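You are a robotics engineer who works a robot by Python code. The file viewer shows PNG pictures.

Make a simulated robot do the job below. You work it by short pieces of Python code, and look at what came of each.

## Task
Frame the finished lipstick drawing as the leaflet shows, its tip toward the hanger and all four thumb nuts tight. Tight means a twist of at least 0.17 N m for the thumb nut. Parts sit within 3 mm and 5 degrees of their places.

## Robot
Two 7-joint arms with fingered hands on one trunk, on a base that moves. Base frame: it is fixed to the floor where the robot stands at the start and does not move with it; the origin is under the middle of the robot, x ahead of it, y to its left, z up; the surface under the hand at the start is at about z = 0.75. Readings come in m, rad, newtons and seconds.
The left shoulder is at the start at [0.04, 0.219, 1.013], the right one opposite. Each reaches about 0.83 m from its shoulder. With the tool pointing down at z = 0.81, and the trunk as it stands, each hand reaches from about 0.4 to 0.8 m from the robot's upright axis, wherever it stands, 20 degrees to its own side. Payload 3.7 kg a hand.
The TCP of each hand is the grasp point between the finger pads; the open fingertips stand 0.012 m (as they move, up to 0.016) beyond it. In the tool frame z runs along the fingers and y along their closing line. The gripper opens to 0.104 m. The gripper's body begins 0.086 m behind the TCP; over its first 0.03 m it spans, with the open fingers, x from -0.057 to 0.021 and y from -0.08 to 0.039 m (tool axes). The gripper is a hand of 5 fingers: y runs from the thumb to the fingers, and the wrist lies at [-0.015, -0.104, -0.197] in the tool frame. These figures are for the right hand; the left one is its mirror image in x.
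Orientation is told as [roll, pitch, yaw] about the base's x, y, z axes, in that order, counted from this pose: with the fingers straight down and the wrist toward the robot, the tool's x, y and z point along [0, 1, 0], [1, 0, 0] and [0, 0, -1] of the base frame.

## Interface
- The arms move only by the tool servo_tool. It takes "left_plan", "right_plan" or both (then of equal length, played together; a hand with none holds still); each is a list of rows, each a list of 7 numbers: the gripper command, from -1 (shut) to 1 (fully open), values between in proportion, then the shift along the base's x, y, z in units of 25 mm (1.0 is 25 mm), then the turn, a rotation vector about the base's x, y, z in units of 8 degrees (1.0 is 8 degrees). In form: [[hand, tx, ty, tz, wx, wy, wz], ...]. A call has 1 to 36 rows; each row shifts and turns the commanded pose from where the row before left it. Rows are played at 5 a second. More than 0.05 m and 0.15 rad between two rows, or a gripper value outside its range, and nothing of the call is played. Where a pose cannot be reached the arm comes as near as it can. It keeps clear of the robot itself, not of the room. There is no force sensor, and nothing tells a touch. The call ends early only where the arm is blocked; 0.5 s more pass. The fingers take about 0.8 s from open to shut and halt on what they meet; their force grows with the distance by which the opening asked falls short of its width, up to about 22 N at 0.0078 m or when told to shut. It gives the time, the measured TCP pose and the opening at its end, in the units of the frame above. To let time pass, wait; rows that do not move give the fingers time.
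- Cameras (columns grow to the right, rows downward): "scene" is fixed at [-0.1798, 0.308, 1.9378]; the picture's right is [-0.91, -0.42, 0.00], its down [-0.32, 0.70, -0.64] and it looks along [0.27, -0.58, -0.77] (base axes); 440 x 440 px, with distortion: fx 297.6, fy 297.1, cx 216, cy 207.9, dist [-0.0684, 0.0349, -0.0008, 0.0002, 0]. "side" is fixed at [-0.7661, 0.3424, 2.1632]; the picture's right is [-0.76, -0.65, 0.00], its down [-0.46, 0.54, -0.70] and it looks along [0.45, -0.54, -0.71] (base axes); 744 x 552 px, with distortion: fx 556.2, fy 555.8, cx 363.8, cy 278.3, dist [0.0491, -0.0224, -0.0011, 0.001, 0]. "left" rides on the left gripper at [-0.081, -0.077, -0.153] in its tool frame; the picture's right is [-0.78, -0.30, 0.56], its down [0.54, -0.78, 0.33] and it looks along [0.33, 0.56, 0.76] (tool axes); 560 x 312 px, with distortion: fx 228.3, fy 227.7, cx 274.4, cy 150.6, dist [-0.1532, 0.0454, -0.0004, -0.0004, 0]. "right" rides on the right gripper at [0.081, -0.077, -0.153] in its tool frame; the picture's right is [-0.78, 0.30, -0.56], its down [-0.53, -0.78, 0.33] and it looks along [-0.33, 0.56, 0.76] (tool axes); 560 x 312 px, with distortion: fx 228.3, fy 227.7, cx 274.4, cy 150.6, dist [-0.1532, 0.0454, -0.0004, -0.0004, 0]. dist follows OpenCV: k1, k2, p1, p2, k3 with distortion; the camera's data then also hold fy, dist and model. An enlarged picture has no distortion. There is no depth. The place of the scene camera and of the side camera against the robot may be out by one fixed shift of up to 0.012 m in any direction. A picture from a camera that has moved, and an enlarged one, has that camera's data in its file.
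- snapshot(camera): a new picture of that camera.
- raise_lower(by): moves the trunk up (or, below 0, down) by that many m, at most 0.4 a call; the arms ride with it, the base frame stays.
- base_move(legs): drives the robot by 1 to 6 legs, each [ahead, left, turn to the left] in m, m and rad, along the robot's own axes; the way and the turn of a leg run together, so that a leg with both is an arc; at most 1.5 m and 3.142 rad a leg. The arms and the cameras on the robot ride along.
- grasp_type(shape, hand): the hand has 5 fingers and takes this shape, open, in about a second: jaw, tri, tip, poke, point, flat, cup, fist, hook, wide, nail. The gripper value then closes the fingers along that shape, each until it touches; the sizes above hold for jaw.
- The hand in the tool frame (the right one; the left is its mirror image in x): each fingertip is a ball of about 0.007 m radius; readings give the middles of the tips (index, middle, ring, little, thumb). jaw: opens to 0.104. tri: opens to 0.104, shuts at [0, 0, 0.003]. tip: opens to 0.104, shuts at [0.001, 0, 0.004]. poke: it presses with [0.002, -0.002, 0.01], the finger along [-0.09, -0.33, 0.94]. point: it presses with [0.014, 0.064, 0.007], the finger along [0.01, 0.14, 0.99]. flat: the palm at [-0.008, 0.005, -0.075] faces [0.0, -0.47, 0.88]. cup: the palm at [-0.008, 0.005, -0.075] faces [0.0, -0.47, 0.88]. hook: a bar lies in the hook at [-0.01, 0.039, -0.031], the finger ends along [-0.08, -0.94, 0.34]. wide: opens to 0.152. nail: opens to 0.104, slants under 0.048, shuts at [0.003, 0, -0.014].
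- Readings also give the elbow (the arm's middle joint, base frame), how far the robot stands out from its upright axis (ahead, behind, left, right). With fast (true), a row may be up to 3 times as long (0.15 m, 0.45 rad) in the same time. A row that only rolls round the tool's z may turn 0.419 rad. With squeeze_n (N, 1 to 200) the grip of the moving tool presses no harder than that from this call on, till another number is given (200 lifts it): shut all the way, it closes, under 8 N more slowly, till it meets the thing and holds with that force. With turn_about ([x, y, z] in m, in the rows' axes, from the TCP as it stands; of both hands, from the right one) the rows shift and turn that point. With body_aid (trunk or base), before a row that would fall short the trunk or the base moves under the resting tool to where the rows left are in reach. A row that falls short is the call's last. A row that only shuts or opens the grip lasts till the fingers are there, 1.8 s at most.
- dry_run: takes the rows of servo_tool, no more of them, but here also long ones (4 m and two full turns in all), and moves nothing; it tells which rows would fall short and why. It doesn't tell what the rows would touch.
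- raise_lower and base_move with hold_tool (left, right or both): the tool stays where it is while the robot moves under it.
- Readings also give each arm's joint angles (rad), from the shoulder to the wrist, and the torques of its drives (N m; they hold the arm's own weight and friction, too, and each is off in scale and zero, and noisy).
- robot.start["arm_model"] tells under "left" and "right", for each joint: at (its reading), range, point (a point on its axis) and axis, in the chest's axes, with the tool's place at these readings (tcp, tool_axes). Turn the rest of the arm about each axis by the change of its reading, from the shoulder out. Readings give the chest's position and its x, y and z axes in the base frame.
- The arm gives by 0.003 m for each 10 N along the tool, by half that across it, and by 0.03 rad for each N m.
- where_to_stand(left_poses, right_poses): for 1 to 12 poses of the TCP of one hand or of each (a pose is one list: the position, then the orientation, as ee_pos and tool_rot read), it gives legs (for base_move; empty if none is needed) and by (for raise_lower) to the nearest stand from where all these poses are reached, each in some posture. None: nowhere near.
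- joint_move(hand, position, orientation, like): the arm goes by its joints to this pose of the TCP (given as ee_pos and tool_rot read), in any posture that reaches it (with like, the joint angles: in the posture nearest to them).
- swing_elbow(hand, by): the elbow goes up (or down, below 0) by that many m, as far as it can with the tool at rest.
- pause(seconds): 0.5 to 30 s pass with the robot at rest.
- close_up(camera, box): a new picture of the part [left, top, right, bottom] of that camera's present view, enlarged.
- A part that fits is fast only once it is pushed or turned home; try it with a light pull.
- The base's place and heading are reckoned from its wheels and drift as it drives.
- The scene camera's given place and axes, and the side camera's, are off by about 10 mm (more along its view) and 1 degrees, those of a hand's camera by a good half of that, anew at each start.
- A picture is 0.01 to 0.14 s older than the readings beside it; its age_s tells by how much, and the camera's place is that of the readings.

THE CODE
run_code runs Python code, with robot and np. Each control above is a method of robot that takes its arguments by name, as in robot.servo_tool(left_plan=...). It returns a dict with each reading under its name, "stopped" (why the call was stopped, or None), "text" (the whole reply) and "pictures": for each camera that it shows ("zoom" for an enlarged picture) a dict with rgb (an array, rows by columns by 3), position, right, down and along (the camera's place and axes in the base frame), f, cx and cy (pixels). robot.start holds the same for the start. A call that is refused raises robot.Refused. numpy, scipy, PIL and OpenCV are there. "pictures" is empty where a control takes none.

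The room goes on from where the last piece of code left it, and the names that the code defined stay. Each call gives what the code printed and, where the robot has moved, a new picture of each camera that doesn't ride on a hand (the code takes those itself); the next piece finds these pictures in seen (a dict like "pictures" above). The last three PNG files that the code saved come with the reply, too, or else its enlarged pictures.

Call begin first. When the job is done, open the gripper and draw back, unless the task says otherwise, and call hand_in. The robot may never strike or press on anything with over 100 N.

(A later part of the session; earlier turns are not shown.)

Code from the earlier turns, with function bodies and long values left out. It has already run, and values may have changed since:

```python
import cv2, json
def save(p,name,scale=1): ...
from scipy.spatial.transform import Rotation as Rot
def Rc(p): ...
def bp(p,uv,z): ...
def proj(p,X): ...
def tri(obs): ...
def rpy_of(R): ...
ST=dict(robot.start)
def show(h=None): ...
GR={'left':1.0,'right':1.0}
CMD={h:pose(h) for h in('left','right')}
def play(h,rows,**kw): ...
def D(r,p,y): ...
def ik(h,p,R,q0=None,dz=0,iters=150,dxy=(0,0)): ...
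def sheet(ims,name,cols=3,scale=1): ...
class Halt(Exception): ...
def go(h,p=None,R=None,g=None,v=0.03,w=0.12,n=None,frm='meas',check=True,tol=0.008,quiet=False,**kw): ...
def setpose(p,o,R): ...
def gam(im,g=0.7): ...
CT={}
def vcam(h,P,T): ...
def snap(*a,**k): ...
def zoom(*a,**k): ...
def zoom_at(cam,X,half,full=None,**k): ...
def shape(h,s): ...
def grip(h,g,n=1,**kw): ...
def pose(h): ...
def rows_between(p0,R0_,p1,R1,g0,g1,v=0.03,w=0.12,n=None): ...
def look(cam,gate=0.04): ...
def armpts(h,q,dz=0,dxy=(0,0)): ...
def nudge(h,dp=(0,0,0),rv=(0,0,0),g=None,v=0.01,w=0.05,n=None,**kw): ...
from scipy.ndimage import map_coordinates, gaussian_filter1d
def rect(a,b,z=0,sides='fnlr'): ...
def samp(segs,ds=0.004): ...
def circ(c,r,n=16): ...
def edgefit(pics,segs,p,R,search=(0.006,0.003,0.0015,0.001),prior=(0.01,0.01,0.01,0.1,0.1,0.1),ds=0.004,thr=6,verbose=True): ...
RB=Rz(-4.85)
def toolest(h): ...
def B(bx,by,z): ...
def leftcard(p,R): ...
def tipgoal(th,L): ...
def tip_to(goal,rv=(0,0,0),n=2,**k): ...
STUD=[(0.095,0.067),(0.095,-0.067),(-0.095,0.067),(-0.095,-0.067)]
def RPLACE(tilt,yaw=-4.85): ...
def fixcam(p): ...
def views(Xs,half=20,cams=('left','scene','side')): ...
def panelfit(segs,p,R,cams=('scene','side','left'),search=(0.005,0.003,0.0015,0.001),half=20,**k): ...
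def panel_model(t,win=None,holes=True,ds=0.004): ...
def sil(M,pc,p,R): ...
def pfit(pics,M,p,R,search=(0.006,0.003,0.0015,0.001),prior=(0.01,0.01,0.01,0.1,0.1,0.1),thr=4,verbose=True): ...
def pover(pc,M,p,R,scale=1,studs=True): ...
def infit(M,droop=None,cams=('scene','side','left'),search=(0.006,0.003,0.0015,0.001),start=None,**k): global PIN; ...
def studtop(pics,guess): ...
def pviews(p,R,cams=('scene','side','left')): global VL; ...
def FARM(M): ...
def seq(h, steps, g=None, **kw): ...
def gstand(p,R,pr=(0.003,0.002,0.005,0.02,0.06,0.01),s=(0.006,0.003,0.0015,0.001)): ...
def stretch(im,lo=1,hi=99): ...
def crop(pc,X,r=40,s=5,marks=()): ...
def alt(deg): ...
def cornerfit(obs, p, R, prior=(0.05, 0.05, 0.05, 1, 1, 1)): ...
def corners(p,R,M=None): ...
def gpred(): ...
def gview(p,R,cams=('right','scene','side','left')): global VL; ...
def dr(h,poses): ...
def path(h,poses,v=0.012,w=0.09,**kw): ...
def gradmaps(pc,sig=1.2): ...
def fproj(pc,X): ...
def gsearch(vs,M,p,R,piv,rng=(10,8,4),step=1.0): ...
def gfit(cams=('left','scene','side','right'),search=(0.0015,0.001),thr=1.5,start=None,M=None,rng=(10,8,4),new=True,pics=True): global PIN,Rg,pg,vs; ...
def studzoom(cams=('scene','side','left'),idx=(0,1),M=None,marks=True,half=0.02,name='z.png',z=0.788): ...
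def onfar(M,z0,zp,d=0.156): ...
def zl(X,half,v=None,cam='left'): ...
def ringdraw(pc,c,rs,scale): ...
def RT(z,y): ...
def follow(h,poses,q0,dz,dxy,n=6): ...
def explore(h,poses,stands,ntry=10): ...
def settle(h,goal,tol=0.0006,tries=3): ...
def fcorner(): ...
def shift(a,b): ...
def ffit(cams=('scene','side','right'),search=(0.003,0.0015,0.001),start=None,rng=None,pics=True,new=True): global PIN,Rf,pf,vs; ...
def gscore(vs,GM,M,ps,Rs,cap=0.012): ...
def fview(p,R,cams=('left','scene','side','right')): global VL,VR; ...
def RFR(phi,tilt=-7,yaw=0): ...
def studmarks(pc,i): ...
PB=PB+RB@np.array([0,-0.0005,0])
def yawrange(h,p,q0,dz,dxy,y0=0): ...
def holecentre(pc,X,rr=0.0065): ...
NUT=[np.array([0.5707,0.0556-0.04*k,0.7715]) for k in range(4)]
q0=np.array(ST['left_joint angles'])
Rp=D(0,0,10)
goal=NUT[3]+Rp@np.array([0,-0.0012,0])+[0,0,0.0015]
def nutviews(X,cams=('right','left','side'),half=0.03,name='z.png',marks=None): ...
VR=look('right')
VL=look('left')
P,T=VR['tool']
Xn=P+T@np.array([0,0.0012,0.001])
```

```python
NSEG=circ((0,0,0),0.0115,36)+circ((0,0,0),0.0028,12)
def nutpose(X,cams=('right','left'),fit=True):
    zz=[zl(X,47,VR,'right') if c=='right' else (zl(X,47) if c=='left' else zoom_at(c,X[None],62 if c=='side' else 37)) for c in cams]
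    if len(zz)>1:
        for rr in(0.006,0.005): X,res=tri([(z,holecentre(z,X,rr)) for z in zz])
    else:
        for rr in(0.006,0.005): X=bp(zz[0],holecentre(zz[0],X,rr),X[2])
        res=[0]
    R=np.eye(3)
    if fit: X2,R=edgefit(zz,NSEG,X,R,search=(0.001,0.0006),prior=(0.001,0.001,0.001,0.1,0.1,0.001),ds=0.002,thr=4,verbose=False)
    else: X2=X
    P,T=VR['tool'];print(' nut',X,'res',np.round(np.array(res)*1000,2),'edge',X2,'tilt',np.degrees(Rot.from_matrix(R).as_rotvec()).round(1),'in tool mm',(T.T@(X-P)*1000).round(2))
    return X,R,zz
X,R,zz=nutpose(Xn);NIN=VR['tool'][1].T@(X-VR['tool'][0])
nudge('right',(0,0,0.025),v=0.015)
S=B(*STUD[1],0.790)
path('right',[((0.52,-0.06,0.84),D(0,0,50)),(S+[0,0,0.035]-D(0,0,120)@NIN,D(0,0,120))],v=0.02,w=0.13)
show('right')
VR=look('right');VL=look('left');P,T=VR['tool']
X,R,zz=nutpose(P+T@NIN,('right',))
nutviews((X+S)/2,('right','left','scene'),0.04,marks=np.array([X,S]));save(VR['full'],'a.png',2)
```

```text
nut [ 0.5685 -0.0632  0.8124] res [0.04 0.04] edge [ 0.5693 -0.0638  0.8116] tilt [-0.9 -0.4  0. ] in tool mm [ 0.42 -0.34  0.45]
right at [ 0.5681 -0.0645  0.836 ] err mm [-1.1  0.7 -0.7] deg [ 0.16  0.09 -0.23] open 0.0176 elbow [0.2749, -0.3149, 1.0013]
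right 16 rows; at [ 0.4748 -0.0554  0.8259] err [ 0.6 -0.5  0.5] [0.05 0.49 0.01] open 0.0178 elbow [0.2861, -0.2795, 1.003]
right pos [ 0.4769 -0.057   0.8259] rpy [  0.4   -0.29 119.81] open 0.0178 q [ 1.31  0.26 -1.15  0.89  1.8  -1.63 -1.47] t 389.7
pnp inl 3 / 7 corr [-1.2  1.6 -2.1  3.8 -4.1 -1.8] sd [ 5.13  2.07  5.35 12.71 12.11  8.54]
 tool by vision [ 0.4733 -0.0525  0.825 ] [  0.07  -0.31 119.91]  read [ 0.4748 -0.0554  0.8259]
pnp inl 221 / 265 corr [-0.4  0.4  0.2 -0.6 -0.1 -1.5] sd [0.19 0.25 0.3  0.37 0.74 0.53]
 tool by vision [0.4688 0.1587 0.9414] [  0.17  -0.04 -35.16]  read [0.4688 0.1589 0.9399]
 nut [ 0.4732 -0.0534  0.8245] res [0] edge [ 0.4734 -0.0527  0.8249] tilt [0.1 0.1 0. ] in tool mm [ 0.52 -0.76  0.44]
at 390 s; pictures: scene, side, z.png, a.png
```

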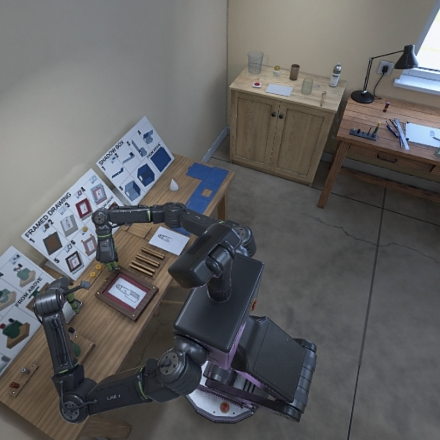

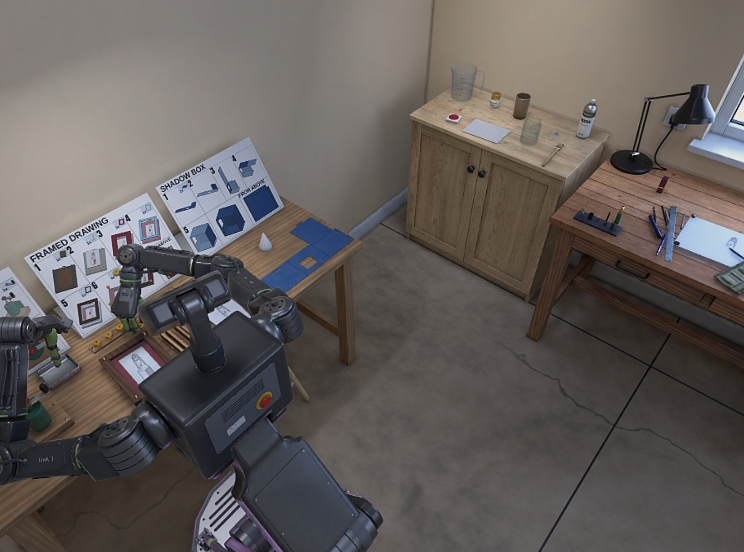

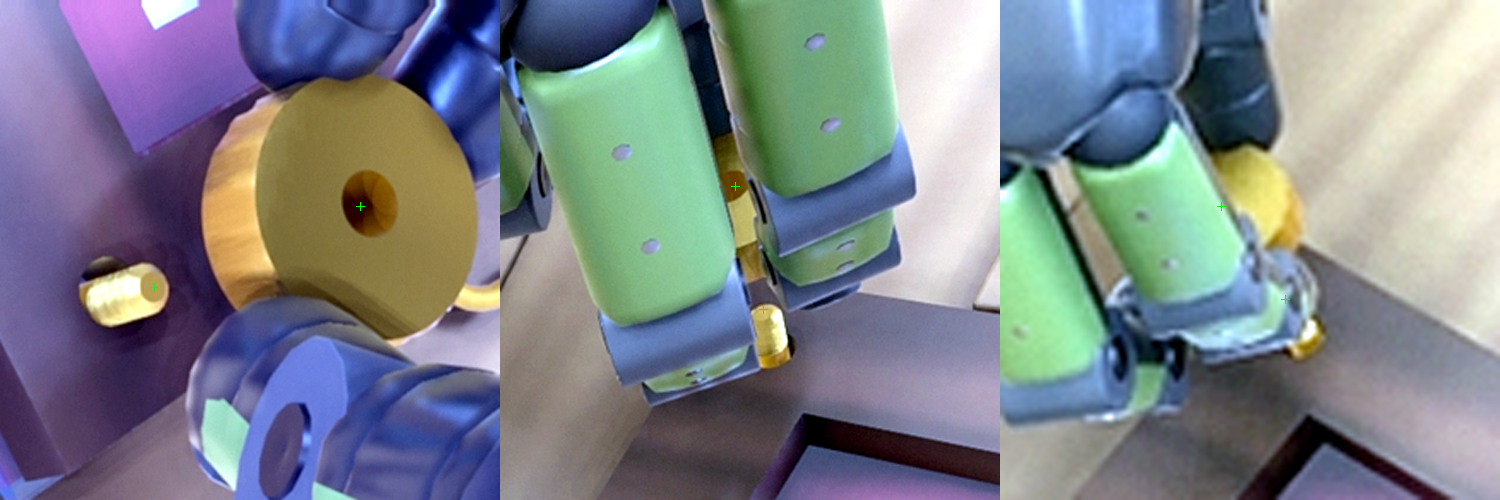

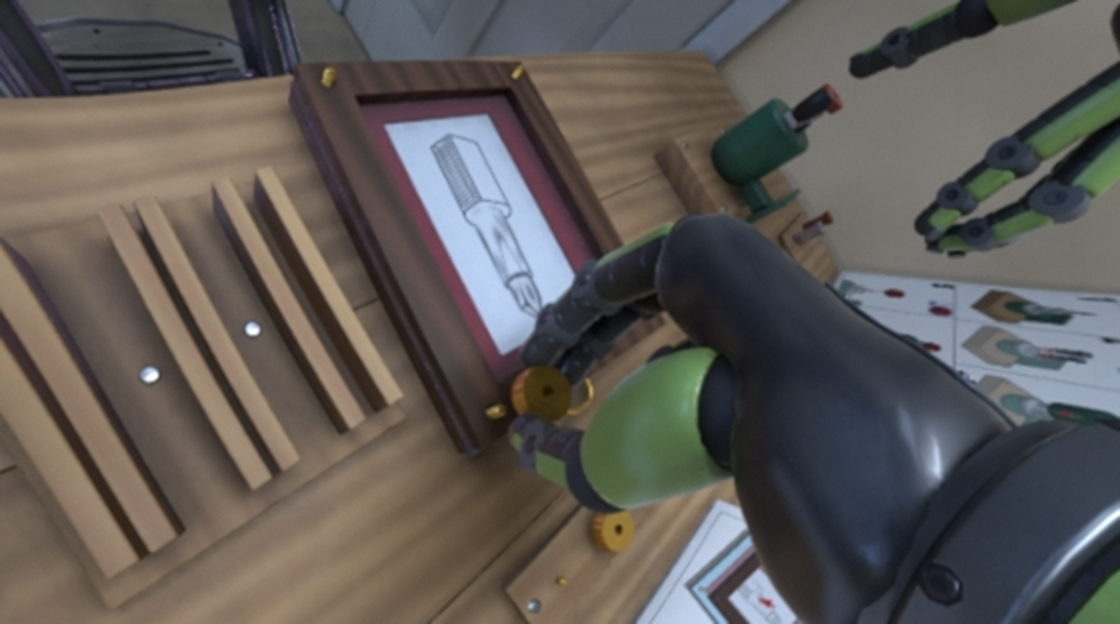

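```python
TOPSEG=rect(0.108,0.08)+rect(0.086,0.058)
vv=[zl(corners(B(0,0,0.78),RB),40),zoom_at('scene',corners(B(0,0,0.78),RB),20),zoom_at('side',corners(B(0,0,0.78),RB),20)]
PF,RF=edgefit(vv,TOPSEG,B(-0.0005,0.0005,0.7802),RB,search=(0.0015,0.001,0.0007),prior=(0.003,0.003,0.0002,0.001,0.001,0.02),thr=3)
print(RB.T@(PF-PB),np.degrees(Rot.from_matrix(RB.T@RF).as_rotvec()))
def segover(pc,segs,p,R,scale=2,g=0.7):
    im=cv2.resize(gam(np.asarray(pc['rgb']),g).astype(np.uint8),None,fx=scale,fy=scale,interpolation=cv2.INTER_CUBIC);Xo,_=samp(segs,0.004);Xw=Xo@R.T+p
    ok=(Xw-pc['position'])@Rc(pc)[:,2]>0.02
    for u in (proj(pc,Xw[ok])+0.5)*scale-0.5:
        if np.abs(u).max()<1e4: cv2.circle(im,(int(round(u[0])),int(round(u[1]))),1,(0,255,0),-1)
    return im
save({'rgb':segover(vv[0],TOPSEG,PF,RF)},'a.png')
f=snap('right');zz=[f,zoom_at('right',corners(PF,RF),30,full=f),zoom_at('right',S[None],90,full=f)]
p,R=edgefit(zz,TOPSEG,PF,RF,search=(0.003,0.0015,0.001,0.0007),prior=(0.003,0.003,0.003,0.01,0.01,0.01),thr=3)
print('shift',p-PF,np.degrees(Rot.from_matrix(R@RF.T).as_rotvec()))
save({'rgb':segover(zz[1],TOPSEG,p,R)},'b.png');save({'rgb':segover(zz[2],TOPSEG,p,R)},'c.png')
```

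```text
fit [0.3843 0.0205 0.7803] rpy [ 0.05  0.02 -4.75] inl 394 / 842 sd [0.04 0.03 0.07 0.68 0.5  0.36]
[-0.0007  0.0011  0.0151] [0.0463 0.0152 0.1041]
fit [0.3844 0.0186 0.7798] rpy [-0.07  0.17 -4.71] inl 374 / 672 sd [0.06 0.06 0.09 0.62 1.12 0.59]
shift [ 0.0001 -0.0019 -0.0005] [-0.1074  0.1619  0.0384]
at 390 s; pictures: a.png, b.png, c.png
```

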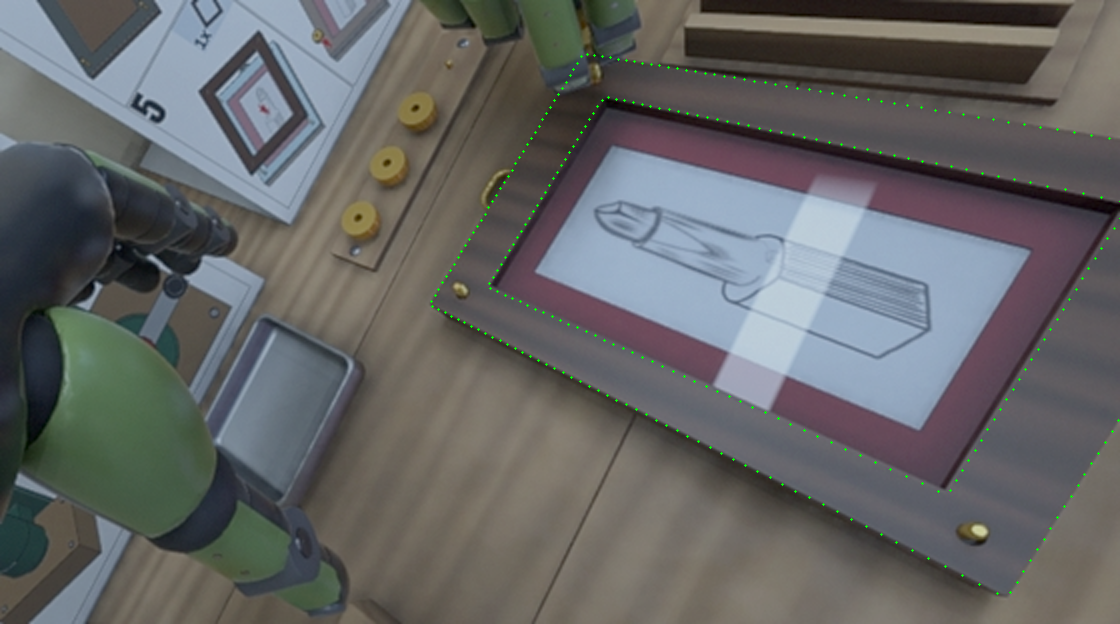

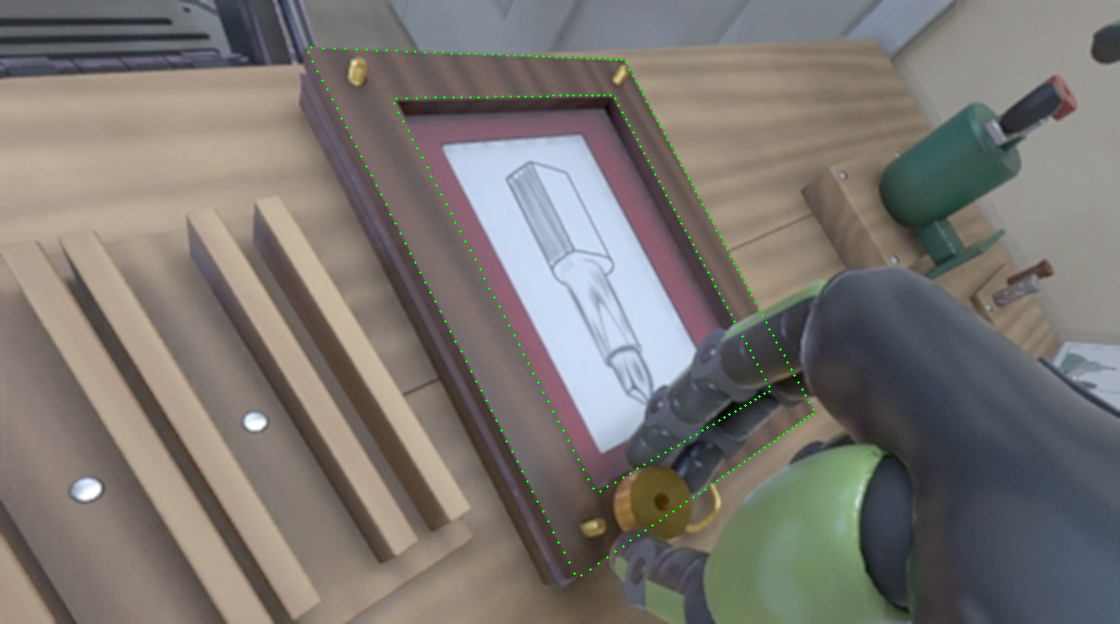

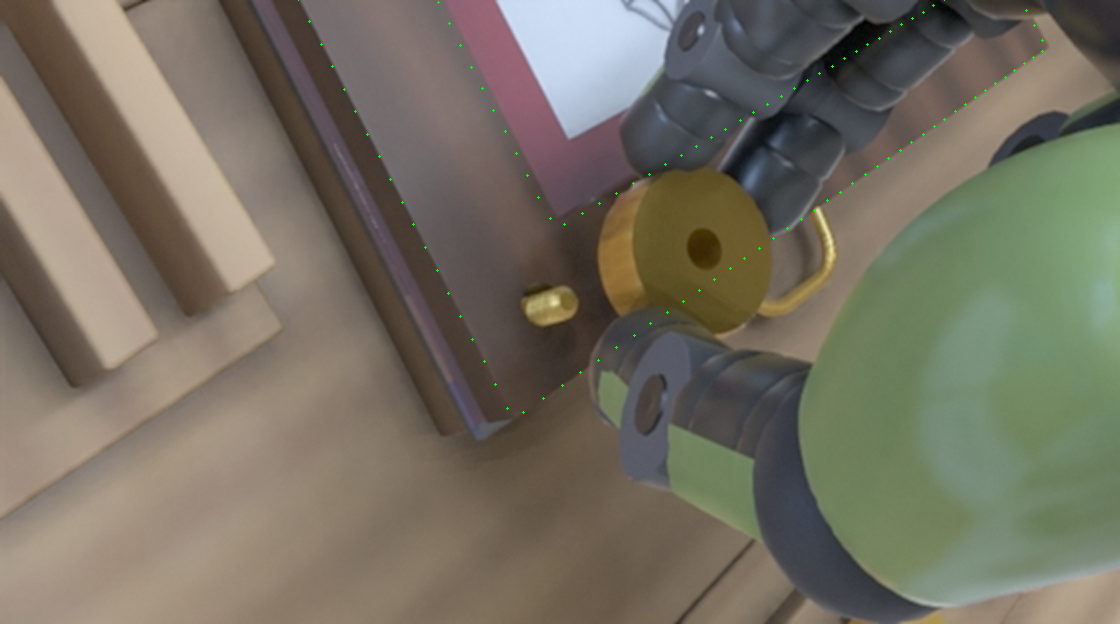

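```python
TOPSEG=rect(0.108,0.08)+rect(0.0855,0.0577)
NSEG=circ((0,0,0),0.0114,36)+circ((0,0,0),0.00275,12)
def floc(S,verbose=True):
    # right camera, anchored on the frame
    f=snap('right');P,T=Rc(f)@CT['right'][1].T,None
    zz=[f,zoom('right',[90,0,400,175]),zoom('right',[90,137,400,312]),zoom_at('right',S[None],47,full=f)]
    o,C=np.array(f['position']),Rc(f)
    for z in zz: setpose(z,o,C)
    p,R=edgefit(zz,TOPSEG,PF,RF,search=(0.003,0.0015,0.001,0.0007),prior=(0.003,0.003,0.002,0.002,0.002,0.003),thr=3,verbose=False)
    Q=RF@R.T;o2=PF+Q@(o-p);C2=Q@C
    for z in zz: setpose(z,o2,C2)
    T=C2@CT['right'][1].T;P=o2-T@CT['right'][0]
    if verbose: print(' floc tool',P,'minus cmd mm',((P-CMD['right'][0])*1000).round(1),'rot',np.degrees(Rot.from_matrix(Q).as_rotvec()).round(2))
    return dict(full=f,zz=zz,tool=(P,T))
def nutfit(v,X0,prior=(0.002,0.002,0.001,0.05,0.05,0.001)):
    z=v['zz'][3];X,R=edgefit([z],NSEG,X0,np.eye(3),search=(0.002,0.001,0.0005,0.0003),prior=prior,ds=0.001,thr=4,verbose=False)
    P,T=v['tool'];print(' nut',X,'tilt',np.degrees(Rot.from_matrix(R).as_rotvec()[:2]).round(1),'in tool mm',(T.T@(X-P)*1000).round(2));return X,R
def nutpic(v,X,R,S,name='z.png',extra=()):
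    z=v['zz'][3];c=X-[0,0,0.01];r=140
    ring=np.array([X+R@np.array([0.0114*np.cos(a),0.0114*np.sin(a),0]) for a in np.arange(12)*np.pi/6]+[X+R@np.array([0.00275*np.cos(a),0.00275*np.sin(a),0]) for a in np.arange(4)*np.pi/2])
    tip=np.array([S+[0.00165*np.cos(a),0.00165*np.sin(a),0] for a in np.arange(4)*np.pi/2])
    im=cv2.resize(stretch(gam(z['rgb'],0.7)),None,fx=2,fy=2,interpolation=cv2.INTER_CUBIC)
    for Xm,col in((ring,(0,255,0)),(tip,(255,0,255))):
        for q in (proj(z,Xm)+0.5)*2-0.5: cv2.drawMarker(im,(int(q[0]),int(q[1])),col,cv2.MARKER_CROSS,9,1)
    save({'rgb':im},name)
NIN=np.array([-0.0003,0.0004,0.0013])
v=floc(S+[0,0,0.02]);P,T=v['tool'];X,R=nutfit(v,P+T@NIN);nutpic(v,X,R,S);print('nut-stud',(X-S)*1000)
```

```text
floc tool [ 0.4736 -0.0529  0.8273] minus cmd mm [-0.5  2.   1.8] rot [ 0.07 -0.09  0.  ]
 nut [ 0.4739 -0.0525  0.8265] tilt [ 0.9 -0.7] in tool mm [-0.48  0.25  0.8 ]
nut-stud [-0.0413  2.9272 36.4739]
at 390 s; pictures: z.png
```

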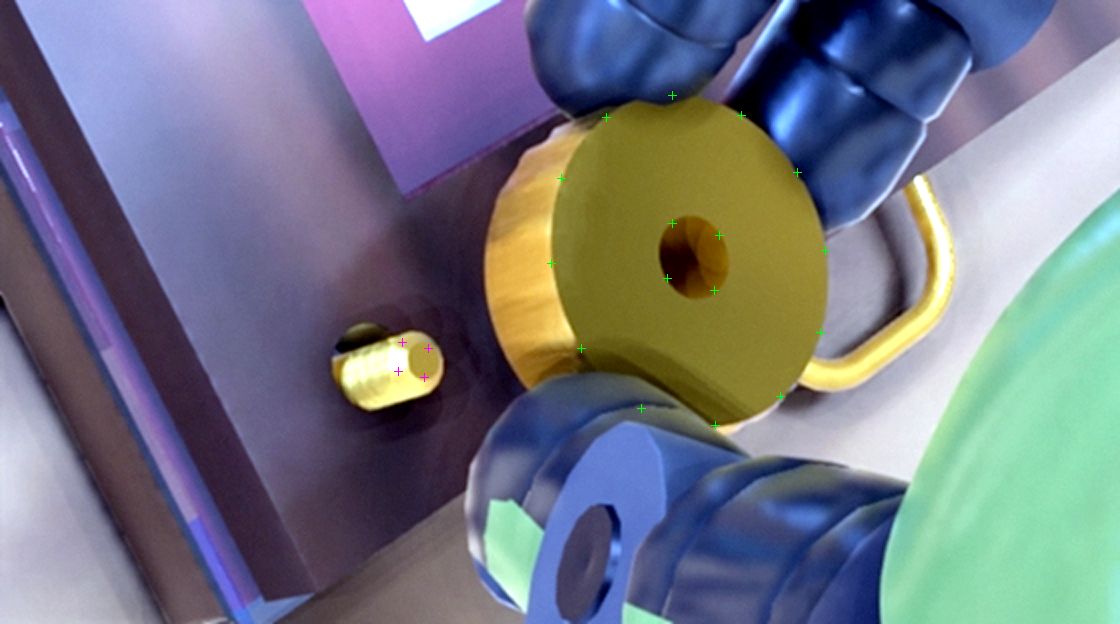

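```python
def edgeoffs(pc,segs,p,R,w=0.002):
    im=np.asarray(pc['rgb']).astype(np.float32);out=[]
    for a,b in segs:
        a,b=np.array(a,float),np.array(b,float);t=(b-a)/np.linalg.norm(b-a);n=np.array([t[1],-t[0],0]);n*=np.sign(n@(a+b))
        s=np.linspace(0.1,0.9,60);o=np.arange(-w,w+1e-9,0.0001);G=a+s[:,None,None]*(b-a)+o[None,:,None]*n
        uv=fproj(pc,G@R.T+p);ok=((uv>2)&(uv<np.array(im.shape[1::-1])-3)).all((1,2))
        if ok.sum()<10: out.append(np.nan);continue
        pr=np.stack([map_coordinates(im[...,c],[uv[ok][...,1],uv[ok][...,0]],order=3) for c in range(3)],-1)
        g=np.linalg.norm(np.median(gaussian_filter1d(pr,2.5,axis=1,order=1,mode='nearest'),0),axis=-1);out.append(o[g.argmax()]*1000)
    return np.round(out,1)
for pc in VL['tiles']+vv: print(pc['cam'],edgeoffs(pc,TOPSEG,PF,RF))
print('right');[print(edgeoffs(pc,TOPSEG,PF,RF)) for pc in v['zz']]
zq=zl(X,47);im=cv2.resize(stretch(gam(zq['rgb'],0.7)),None,fx=2,fy=2,interpolation=cv2.INTER_CUBIC)
for Xm,col in((X,(0,255,0)),(S,(255,0,255))):
    q=(proj(zq,Xm)[0]+0.5)*2-0.5;cv2.drawMarker(im,(int(q[0]),int(q[1])),col,cv2.MARKER_CROSS,9,1)
save({'rgb':im[150:500,380:760]},'z.png',2)
```

```text
left [nan nan nan nan nan nan nan nan]
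left [nan nan nan nan nan nan nan nan]
left [-0.1  nan  nan  1.1 -0.6  nan  nan -0.5]
left [-0.1  nan -0.3  nan  nan  nan  nan  nan]
left [ 0.1  nan -0.3  nan -0.5 -0.3 -0.8 -0.4]
left [ nan  0.1 -0.3  nan  nan  nan  nan  nan]
left [ 0.2  0.1 -0.3  0.5 -0.3 -0.5 -0.9 -0.3]
scene [-0.1  0.   0.  -0.1 -0.7 -0.4 -0.6 -0.8]
side [ 0.   1.4 -0.1 -0.1 -0.5 -1.6 -0.7 -0.7]
right
[-0.7  0.3  0.1  0.  -1.6 -0.4 -0.8 -0.5]
[ 0.1  0.1  0.3  0.  -1.7 -0.4 -0.5 -0.7]
[-0.1  nan  nan  0.  -1.3  nan  nan -0.9]
[ 0.3  nan  nan -0.3 -0.2  nan  nan  nan]
at 390 s; pictures: z.png
```

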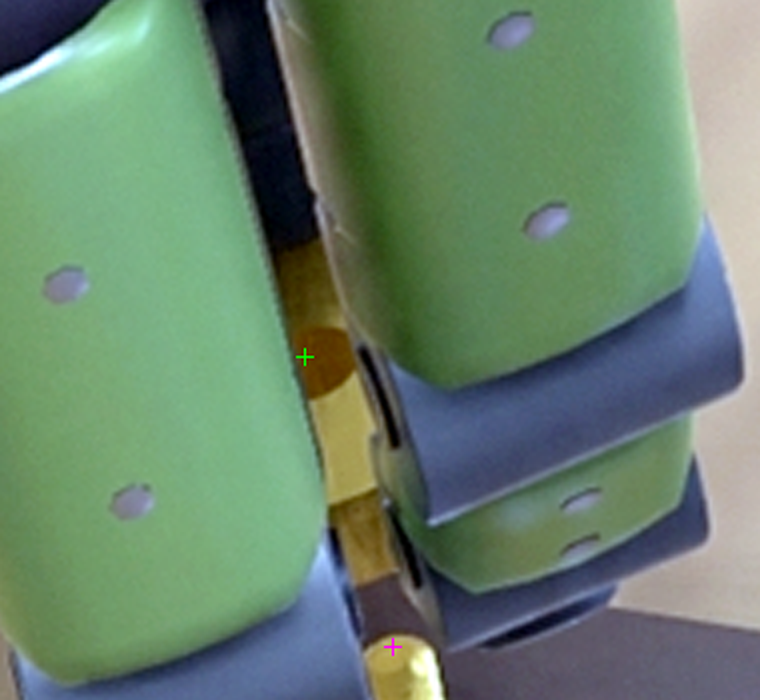

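```python
TOPSEG=rect(0.108,0.08)+rect(0.085,0.057)
PF,RF=edgefit(vv,TOPSEG,PF,RF,search=(0.001,0.0007),prior=(0.003,0.003,0.0002,0.001,0.001,0.02),thr=3)
v=floc(S+[0,0,0.02]);P,T=v['tool'];X,R=nutfit(v,P+T@NIN);NIN=T.T@(X-P)
print('stud by eye',bp(v['zz'][3],(424/2-.25,362/2-.25),0.790)-S)
nudge('right',S+[0,0,0.027]-X,v=0.004)
v=floc(S+[0,0,0.02]);P,T=v['tool'];X,R=nutfit(v,P+T@NIN);nutpic(v,X,R,S);print('nut-stud',(X-S)*1000,pose('right')[0])
```

```text
fit [0.3843 0.0205 0.7803] rpy [ 0.07  0.01 -4.76] inl 754 / 836 sd [0.02 0.02 0.05 0.63 0.44 0.29]
 floc tool [ 0.4738 -0.0528  0.8269] minus cmd mm [-0.3  2.   1.4] rot [0.07 0.03 0.01]
 nut [ 0.4741 -0.0524  0.8261] tilt [ 0.9 -0.6] in tool mm [-0.49  0.25  0.82]
stud by eye [0.0007 0.0006 0.    ]
right at [ 0.475  -0.0559  0.8166] err mm [1.  2.  0.2] deg [-0.07  0.36 -0.1 ] open 0.0178 elbow [0.2836, -0.2801, 0.9999]
 floc tool [ 0.4745 -0.0556  0.8179] minus cmd mm [0.4 2.3 1.5] rot [0.1  0.05 0.02]
 nut [ 0.4747 -0.0555  0.8174] tilt [ 0.8 -0.1] in tool mm [-0.29 -0.05  0.51]
nut-stud [ 0.7863 -0.1383 27.3613] [ 0.475  -0.0559  0.8166]
at 391 s; pictures: scene, side, z.png
```

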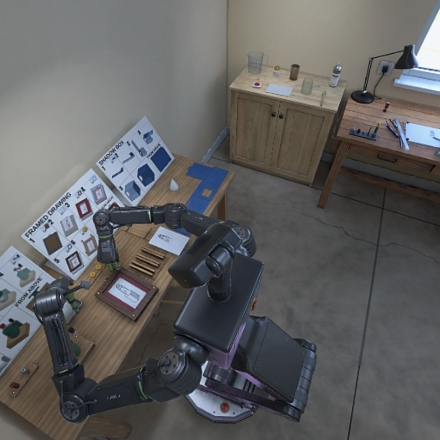

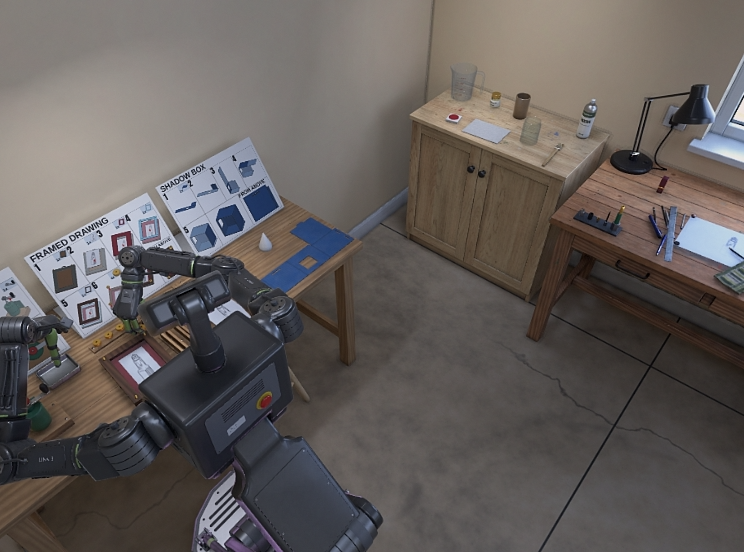

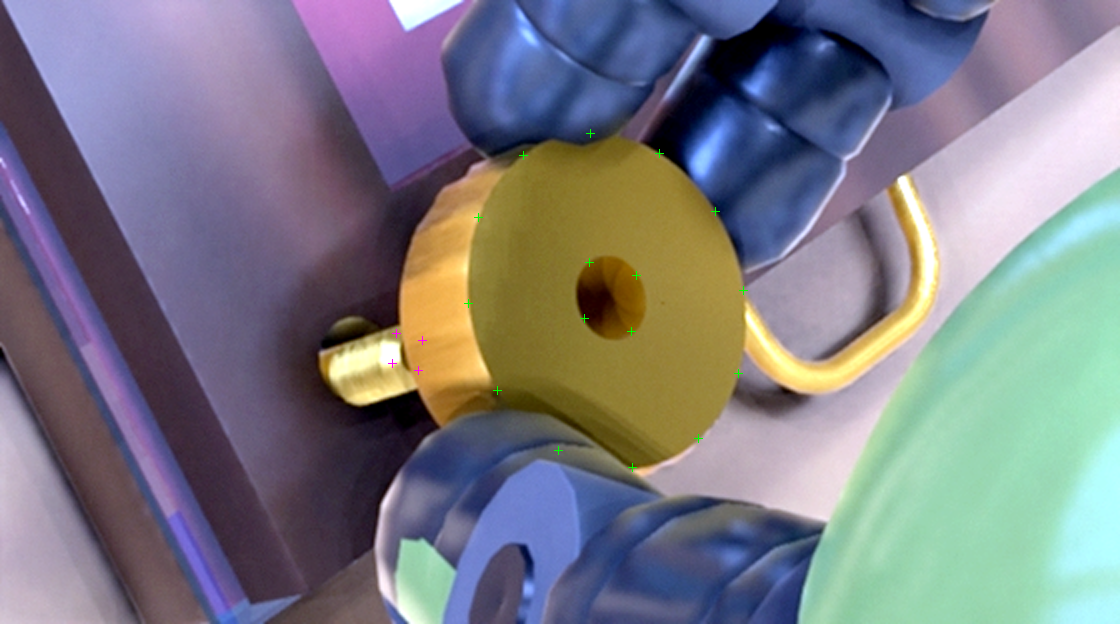

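```python
S2=S+[0.0007,0.0006,0]
def nutcheck():
    global v,X,R,NIN
    v=floc(S+[0,0,0.012],False);P,T=v['tool'];X,R=edgefit([v['zz'][3]],NSEG,P+T@NIN,np.eye(3),search=(0.002,0.001,0.0005,0.0003),prior=(0.002,0.002,0.001,0.05,0.05,0.001),ds=0.001,thr=4,verbose=False)
    NIN=T.T@(X-P);print(' nut-stud',((X-S2)*1000).round(1),'tilt',np.degrees(Rot.from_matrix(R).as_rotvec()[:2]).round(1),'in tool',(NIN*1000).round(1),'tool-cmd',((P-CMD['right'][0])*1000).round(1),'yaw',round(np.degrees(rpy_of(T))[2],1))
nudge('right',S2+[0,0,0.019]-X,v=0.004,quiet=True);nutcheck()
e=S2-X;nudge('right',(e[0]*0.8,e[1]*0.8,-0.0015),quiet=True);nutcheck()
for i in range(5):
    z0=X[2];nudge('right',(0,0,-0.0015),quiet=True);nutcheck()
    if z0-X[2]<0.0005: break
nutpic(v,X,R,S2)
```

```text
nut-stud [-0.9 -0.9 18.6] tilt [0.9 0.2] in tool [-0.3 -0.   0.6] tool-cmd [-0.5  1.3  1.1] yaw 119.9
 nut-stud [-0.6  0.2 17.5] tilt [0.7 0. ] in tool [-0.2 -0.2  0.3] tool-cmd [-0.8  1.9  1.2] yaw 119.9
 nut-stud [-0.7  0.2 15.5] tilt [0.7 0.3] in tool [-0.1 -0.3  0.1] tool-cmd [-0.9  2.   0.6] yaw 119.9
 nut-stud [-0.3  0.3 14.8] tilt [0.6 0.3] in tool [ 0.  -0.3 -0.1] tool-cmd [-0.5  2.3  1.2] yaw 119.9
 nut-stud [-0.9 -0.1 13.5] tilt [0.5 0. ] in tool [ 0.1 -0.4 -0.3] tool-cmd [-1.1  2.   1.2] yaw 119.9
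 nut-stud [-0.8 -0.1 11.3] tilt [-1.4  1. ] in tool [ 0.7 -0.3 -0. ] tool-cmd [-0.4  2.2  0.7] yaw 119.9
 nut-stud [-0.9 -0.4  9.7] tilt [-1.6  0.3] in tool [ 0.2 -0.5  0. ] tool-cmd [-0.9  1.8  0.7] yaw 119.9
at 396 s; pictures: scene, side, z.png
```

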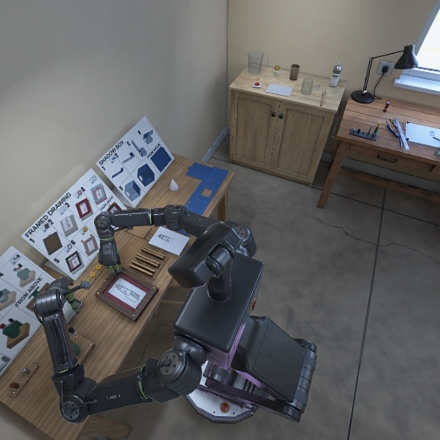

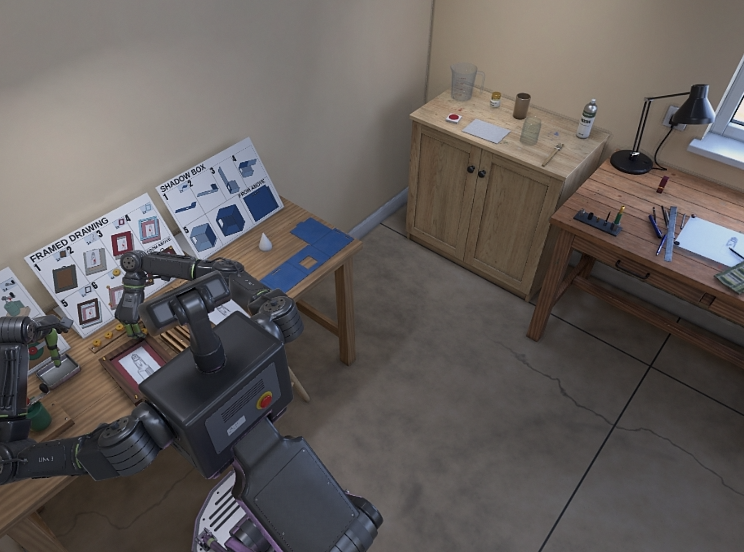

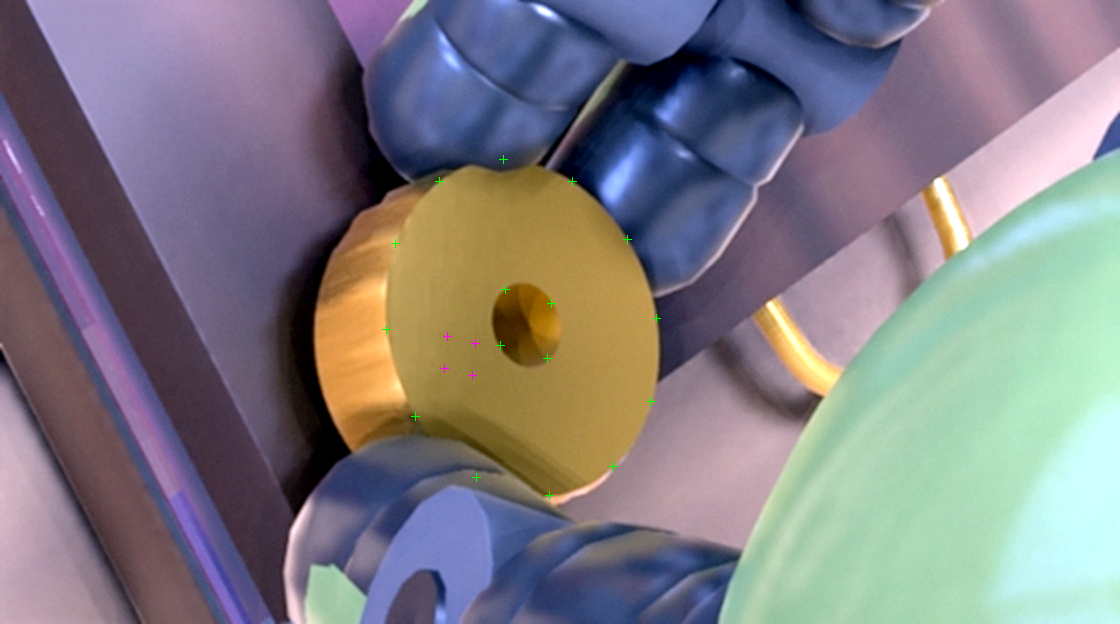

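```python
for i in range(4):
    z0=X[2];nudge('right',(0,0,-0.001),quiet=True);nutcheck();print('   tq',ST['right_joint torques'])
    if z0-X[2]<0.0003: break
VL=look('left');nutviews(X,('right','left','scene'),0.03);print(ST['right_fingertips'])
```

```text
nut-stud [-0.7 -1.   8.8] tilt [0.3 0.2] in tool [ 0.1 -1.3  0.1] tool-cmd [-1.2  1.9  0.8] yaw 119.8
   tq [18.2, -1.03, 5.0, 3.49, 1.58, -0.12, -0.1]
 nut-stud [-0.6 -0.8  8.6] tilt [0.2 0. ] in tool [ 0.1 -1.3  0. ] tool-cmd [-1.1  2.   1.6] yaw 119.8
   tq [18.05, -2.15, 4.95, 3.13, 1.49, -0.06, -0.18]
pnp inl 194 / 238 corr [-0.5  0.2  0.1 -0.2 -0.4  0.3] sd [0.2  0.27 0.33 0.41 0.78 0.57]
 tool by vision [0.4689 0.1582 0.9414] [  0.19  -0.04 -35.2 ]  read [0.4687 0.1584 0.94  ]
[[0.0077, 0.0134, 0.0039], [-0.0082, 0.015, 0.0041], [-0.025, -0.0043, -0.0662], [-0.0372, -0.0053, -0.0708], [0.0001, -0.017, 0.0029]]
at 397 s; pictures: scene, side, z.png
```

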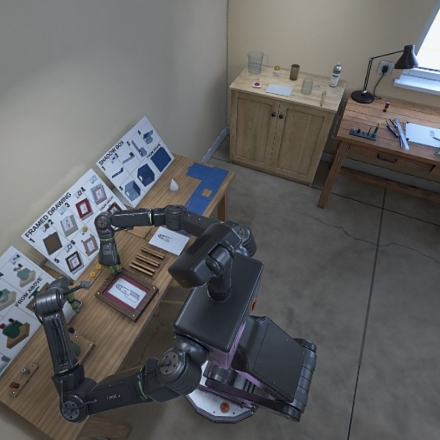

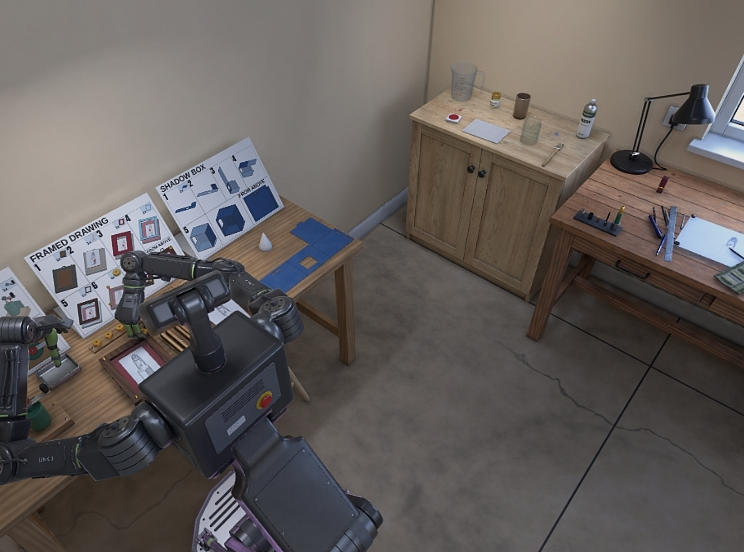

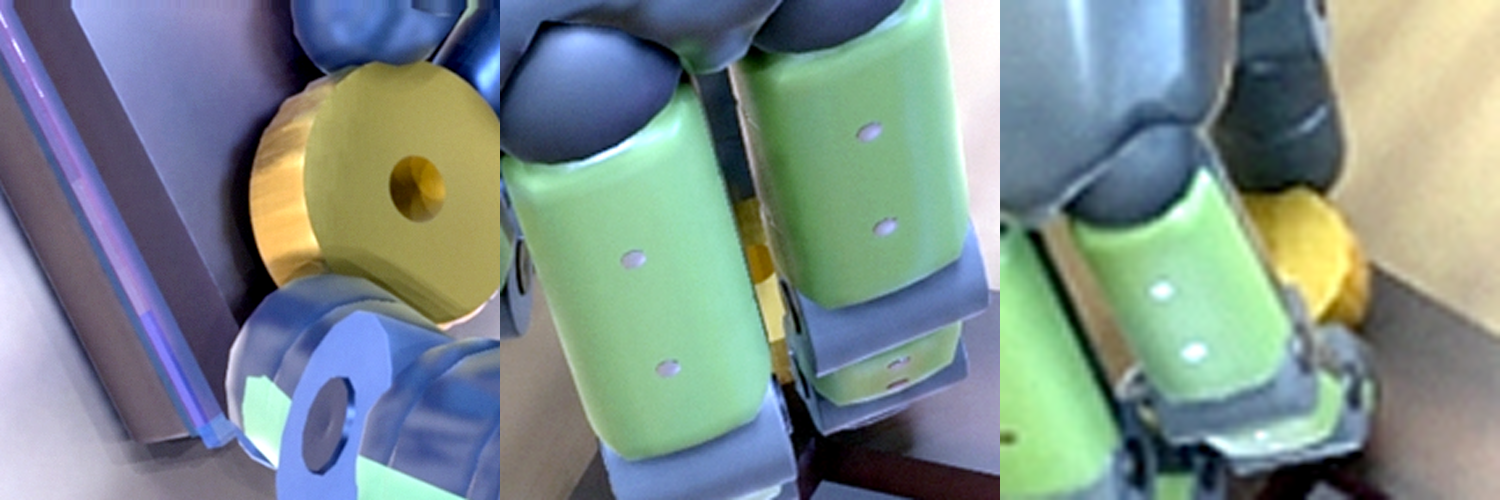

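```python
shape('left','poke');print(ST['left_fingertips'],ST['left_opening'])
Hp=B(-0.04,0.0685,0.0)
RL=D(0,0,-50);tipL=np.array([-0.002,-0.002,0.010])
path('left',[((0.40,0.13,0.90),D(0,0,-42)),(np.r_[Hp[:2],0.7802+0.012]-RL@tipL,RL)],v=0.02)
VL=look('left');print(ST['left_joint torques'],ST['stands out'])
save(VL['full'],'a.png',2)
```

```text
[[-0.0018, 0.0046, 0.0043], [0.0091, -0.0038, -0.0421], [0.0253, -0.0067, -0.051], [0.0392, -0.0078, -0.0558], [-0.0096, 0.0007, -0.0395]] 0.0
left 11 rows; at [0.3542 0.0876 0.8032] err [ 0.4 -3.2  1. ] [-0.28  0.06  0.18] open 0.0 elbow [0.1518, 0.4049, 0.8887]
pnp inl 125 / 160 corr [-2.1 -1.9 -0.1  1.4 -0.6  2. ] sd [0.27 0.47 0.58 0.59 1.04 0.97]
 tool by vision [0.3524 0.087  0.8038] [ -0.14  -0.23 -49.77]  read [0.3542 0.0876 0.8032]
[11.44, 3.53, 4.47, 3.89, -0.08, 0.75, 0.21] [0.659, 0.391, 0.482, 0.358]
at 402 s; pictures: scene, side, a.png
```

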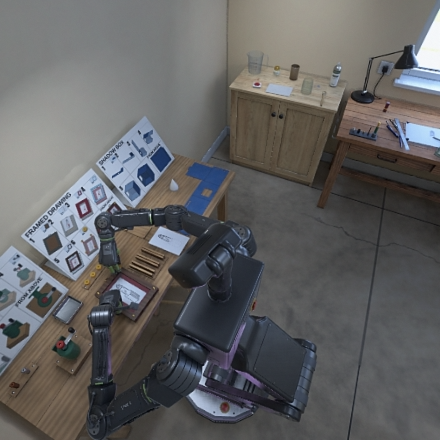

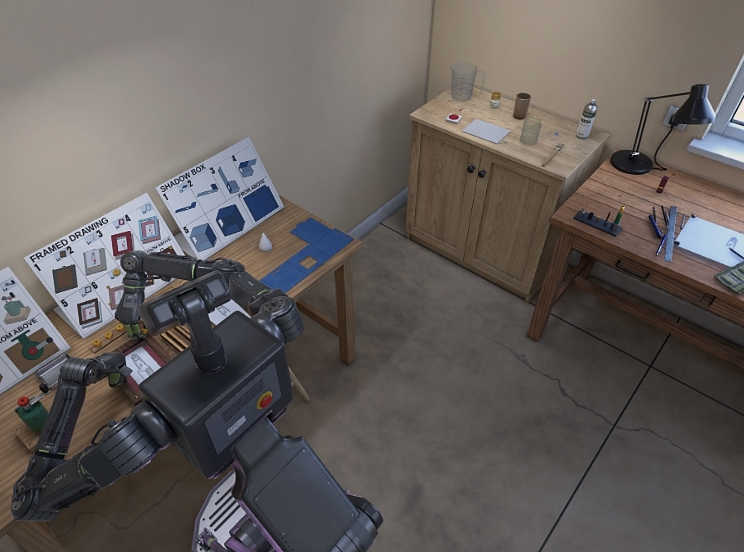

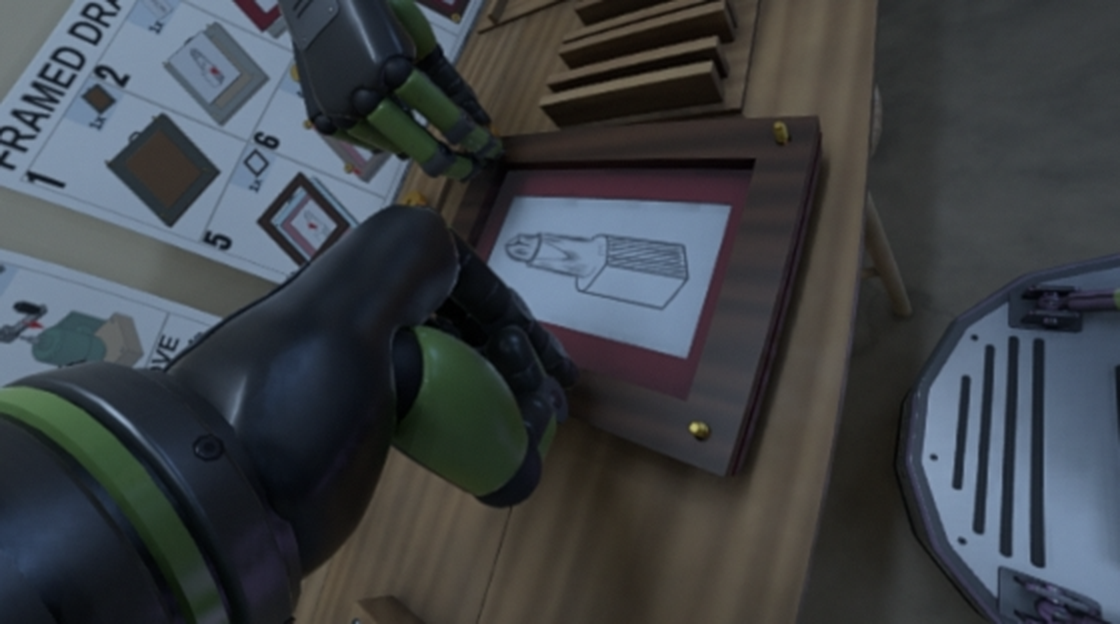

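```python
def ltip(h='left'):
    P,T=toolest(h);return P+T@np.array(ST[h+'_fingertips'][0]),P
nudge('left',(0,0.0075,-0.006),v=0.004)
for i in range(5):
    nudge('left',(0,0,-0.002),quiet=True);t,P=ltip();print(t.round(4),'tool-cmd',((P-CMD['left'][0])*1000).round(1),ST['left_fingertips'][0],ST['left_joint torques'])
    if (P-CMD['left'][0])[2]>0.0035: break
```

```text
left at [0.3531 0.0959 0.797 ] err mm [-0.6 -2.4  0.8] deg [-0.28  0.06  0.18] open 0.0 elbow [0.1479, 0.4129, 0.888]
[0.3526 0.0926 0.7926] tool-cmd [-0.1 -3.6  1. ] [-0.0021, 0.0009, 0.0026] [11.32, 3.48, 3.91, 4.33, -0.16, 0.75, 0.25]
[0.3522 0.0926 0.7905] tool-cmd [-0.5 -3.6  0.9] [-0.0021, 0.0009, 0.0026] [11.29, 3.88, 4.18, 4.17, -0.17, 0.78, 0.21]
[0.3527 0.095  0.7885] tool-cmd [ 0.3 -2.4  1.2] [-0.0016, -0.0001, 0.0029] [11.19, 4.06, 3.92, 3.34, -0.3, 0.35, 0.16]
[0.3539 0.0949 0.7878] tool-cmd [ 1.5 -2.4  2.5] [-0.0016, -0.0001, 0.0029] [8.75, 4.57, 2.41, 2.61, -0.27, -0.05, 0.09]
[0.3533 0.094  0.788 ] tool-cmd [ 1.6 -3.2  5.2] [-0.0022, -0.0005, 0.0034] [7.92, 4.28, 1.08, 2.96, 0.13, -0.43, 0.16]
at 405 s; pictures: scene, side
```

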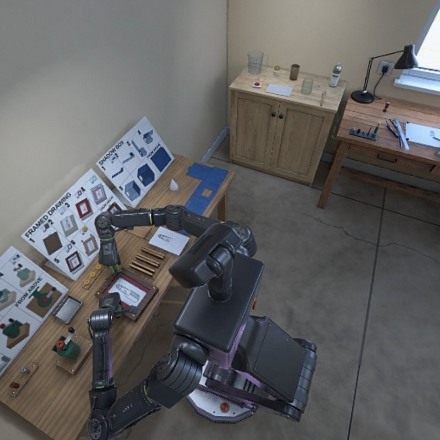

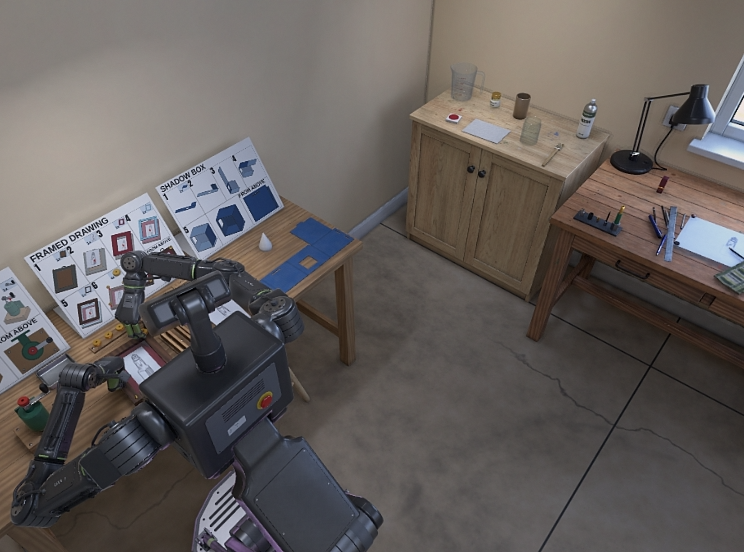

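```python
OFF=np.array([-0.0007,0.0017,0.001]);NC=np.array([-0.0002,0.0,0])
def yaw_of(R): return np.degrees(np.arctan2(R[1,1],R[0,1]))
YAW={'right':120.}
def turn(h,S,y1,z=None,g=None,step=10.,off=None,check=True,**kw):
    off=OFF if off is None else off
    p,R=CMD[h];y0=YAW[h];z0=p[2];z1=z0 if z is None else z;n=max(1,int(np.ceil(abs(y1-y0)/step)));rows=[];gg=GR[h] if g is None else g
    for i in range(1,n+1):
        R1=D(0,0,y0+(y1-y0)*i/n);p1=np.r_[(S-off)[:2],z0+(z1-z0)*i/n]-R1@NC
        rows+=rows_between(p,R,p1,R1,gg,gg,n=1);p,R=p1,R1
    if check and n>2:
        t=robot.dry_run(**{h+'_plan':rows})['text']
        if not t.startswith('every row'): raise Halt(t)
    r=play(h,rows,**kw);CMD[h]=(p,R);YAW[h]=y1;GR[h]=gg;pm,Rm=pose(h)
    print(h,'yaw',y1,'err',((pm-p)*1000).round(1),np.degrees(Rot.from_matrix(Rm@R.T).as_rotvec()).round(2),'open',ST[h+'_opening'],'tips',(np.array(ST[h+'_fingertips'])[[0,1,4]]*1000).round(1).tolist(),'tq',ST[h+'_joint torques'][4:])
    if r.get('stopped') or np.linalg.norm(pm-p)>0.008: CMD[h]=pose(h);YAW[h]=yaw_of(CMD[h][1]);raise Halt(r['text'][:400])
    return r
S2=S.copy()
turn('right',S,45,z=CMD['right'][0][2]-0.0004);nutcheck()
turn('right',S,-30,z=CMD['right'][0][2]-0.0004);nutcheck()
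VL=look('left');nutviews(X,('right','left','scene'),0.03);
```

```text
right yaw 45 err [-0.2 -0.6  0.6] [ 0.28  0.12 -0.28] open 0.017 tips [[9.4, 15.2, 4.0], [-9.7, 14.8, 4.1], [1.6, -16.4, 3.2]] tq [-0.17, 0.63, -0.23]
 nut-stud [-0.8  0.4  8.7] tilt [ 0.3 -0.2] in tool [ 0.8  0.1 -0.3] tool-cmd [-0.8  1.2  1.9] yaw 44.8
right yaw -30 err [-1.5  0.8  1.4] [-0.27 -0.24 -0.39] open 0.0162 tips [[9.4, 15.2, 4.0], [-7.3, 15.0, 4.3], [0.0, -16.0, 3.6]] tq [-0.51, -0.55, -0.18]
 nut-stud [0.1 1.  7.9] tilt [ 0.1 -0.1] in tool [ 1.4  0.3 -0.1] tool-cmd [-1.7  1.5  1.6] yaw -30.1
pnp inl 120 / 154 corr [-1.7 -0.  -1.4 -1.6 -1.5  2.2] sd [0.32 0.58 0.61 0.61 1.18 1.23]
 tool by vision [0.3531 0.0952 0.789 ] [ -0.2   -0.55 -49.76]  read [0.3547 0.0955 0.7903]
at 410 s; pictures: scene, side, z.png
```

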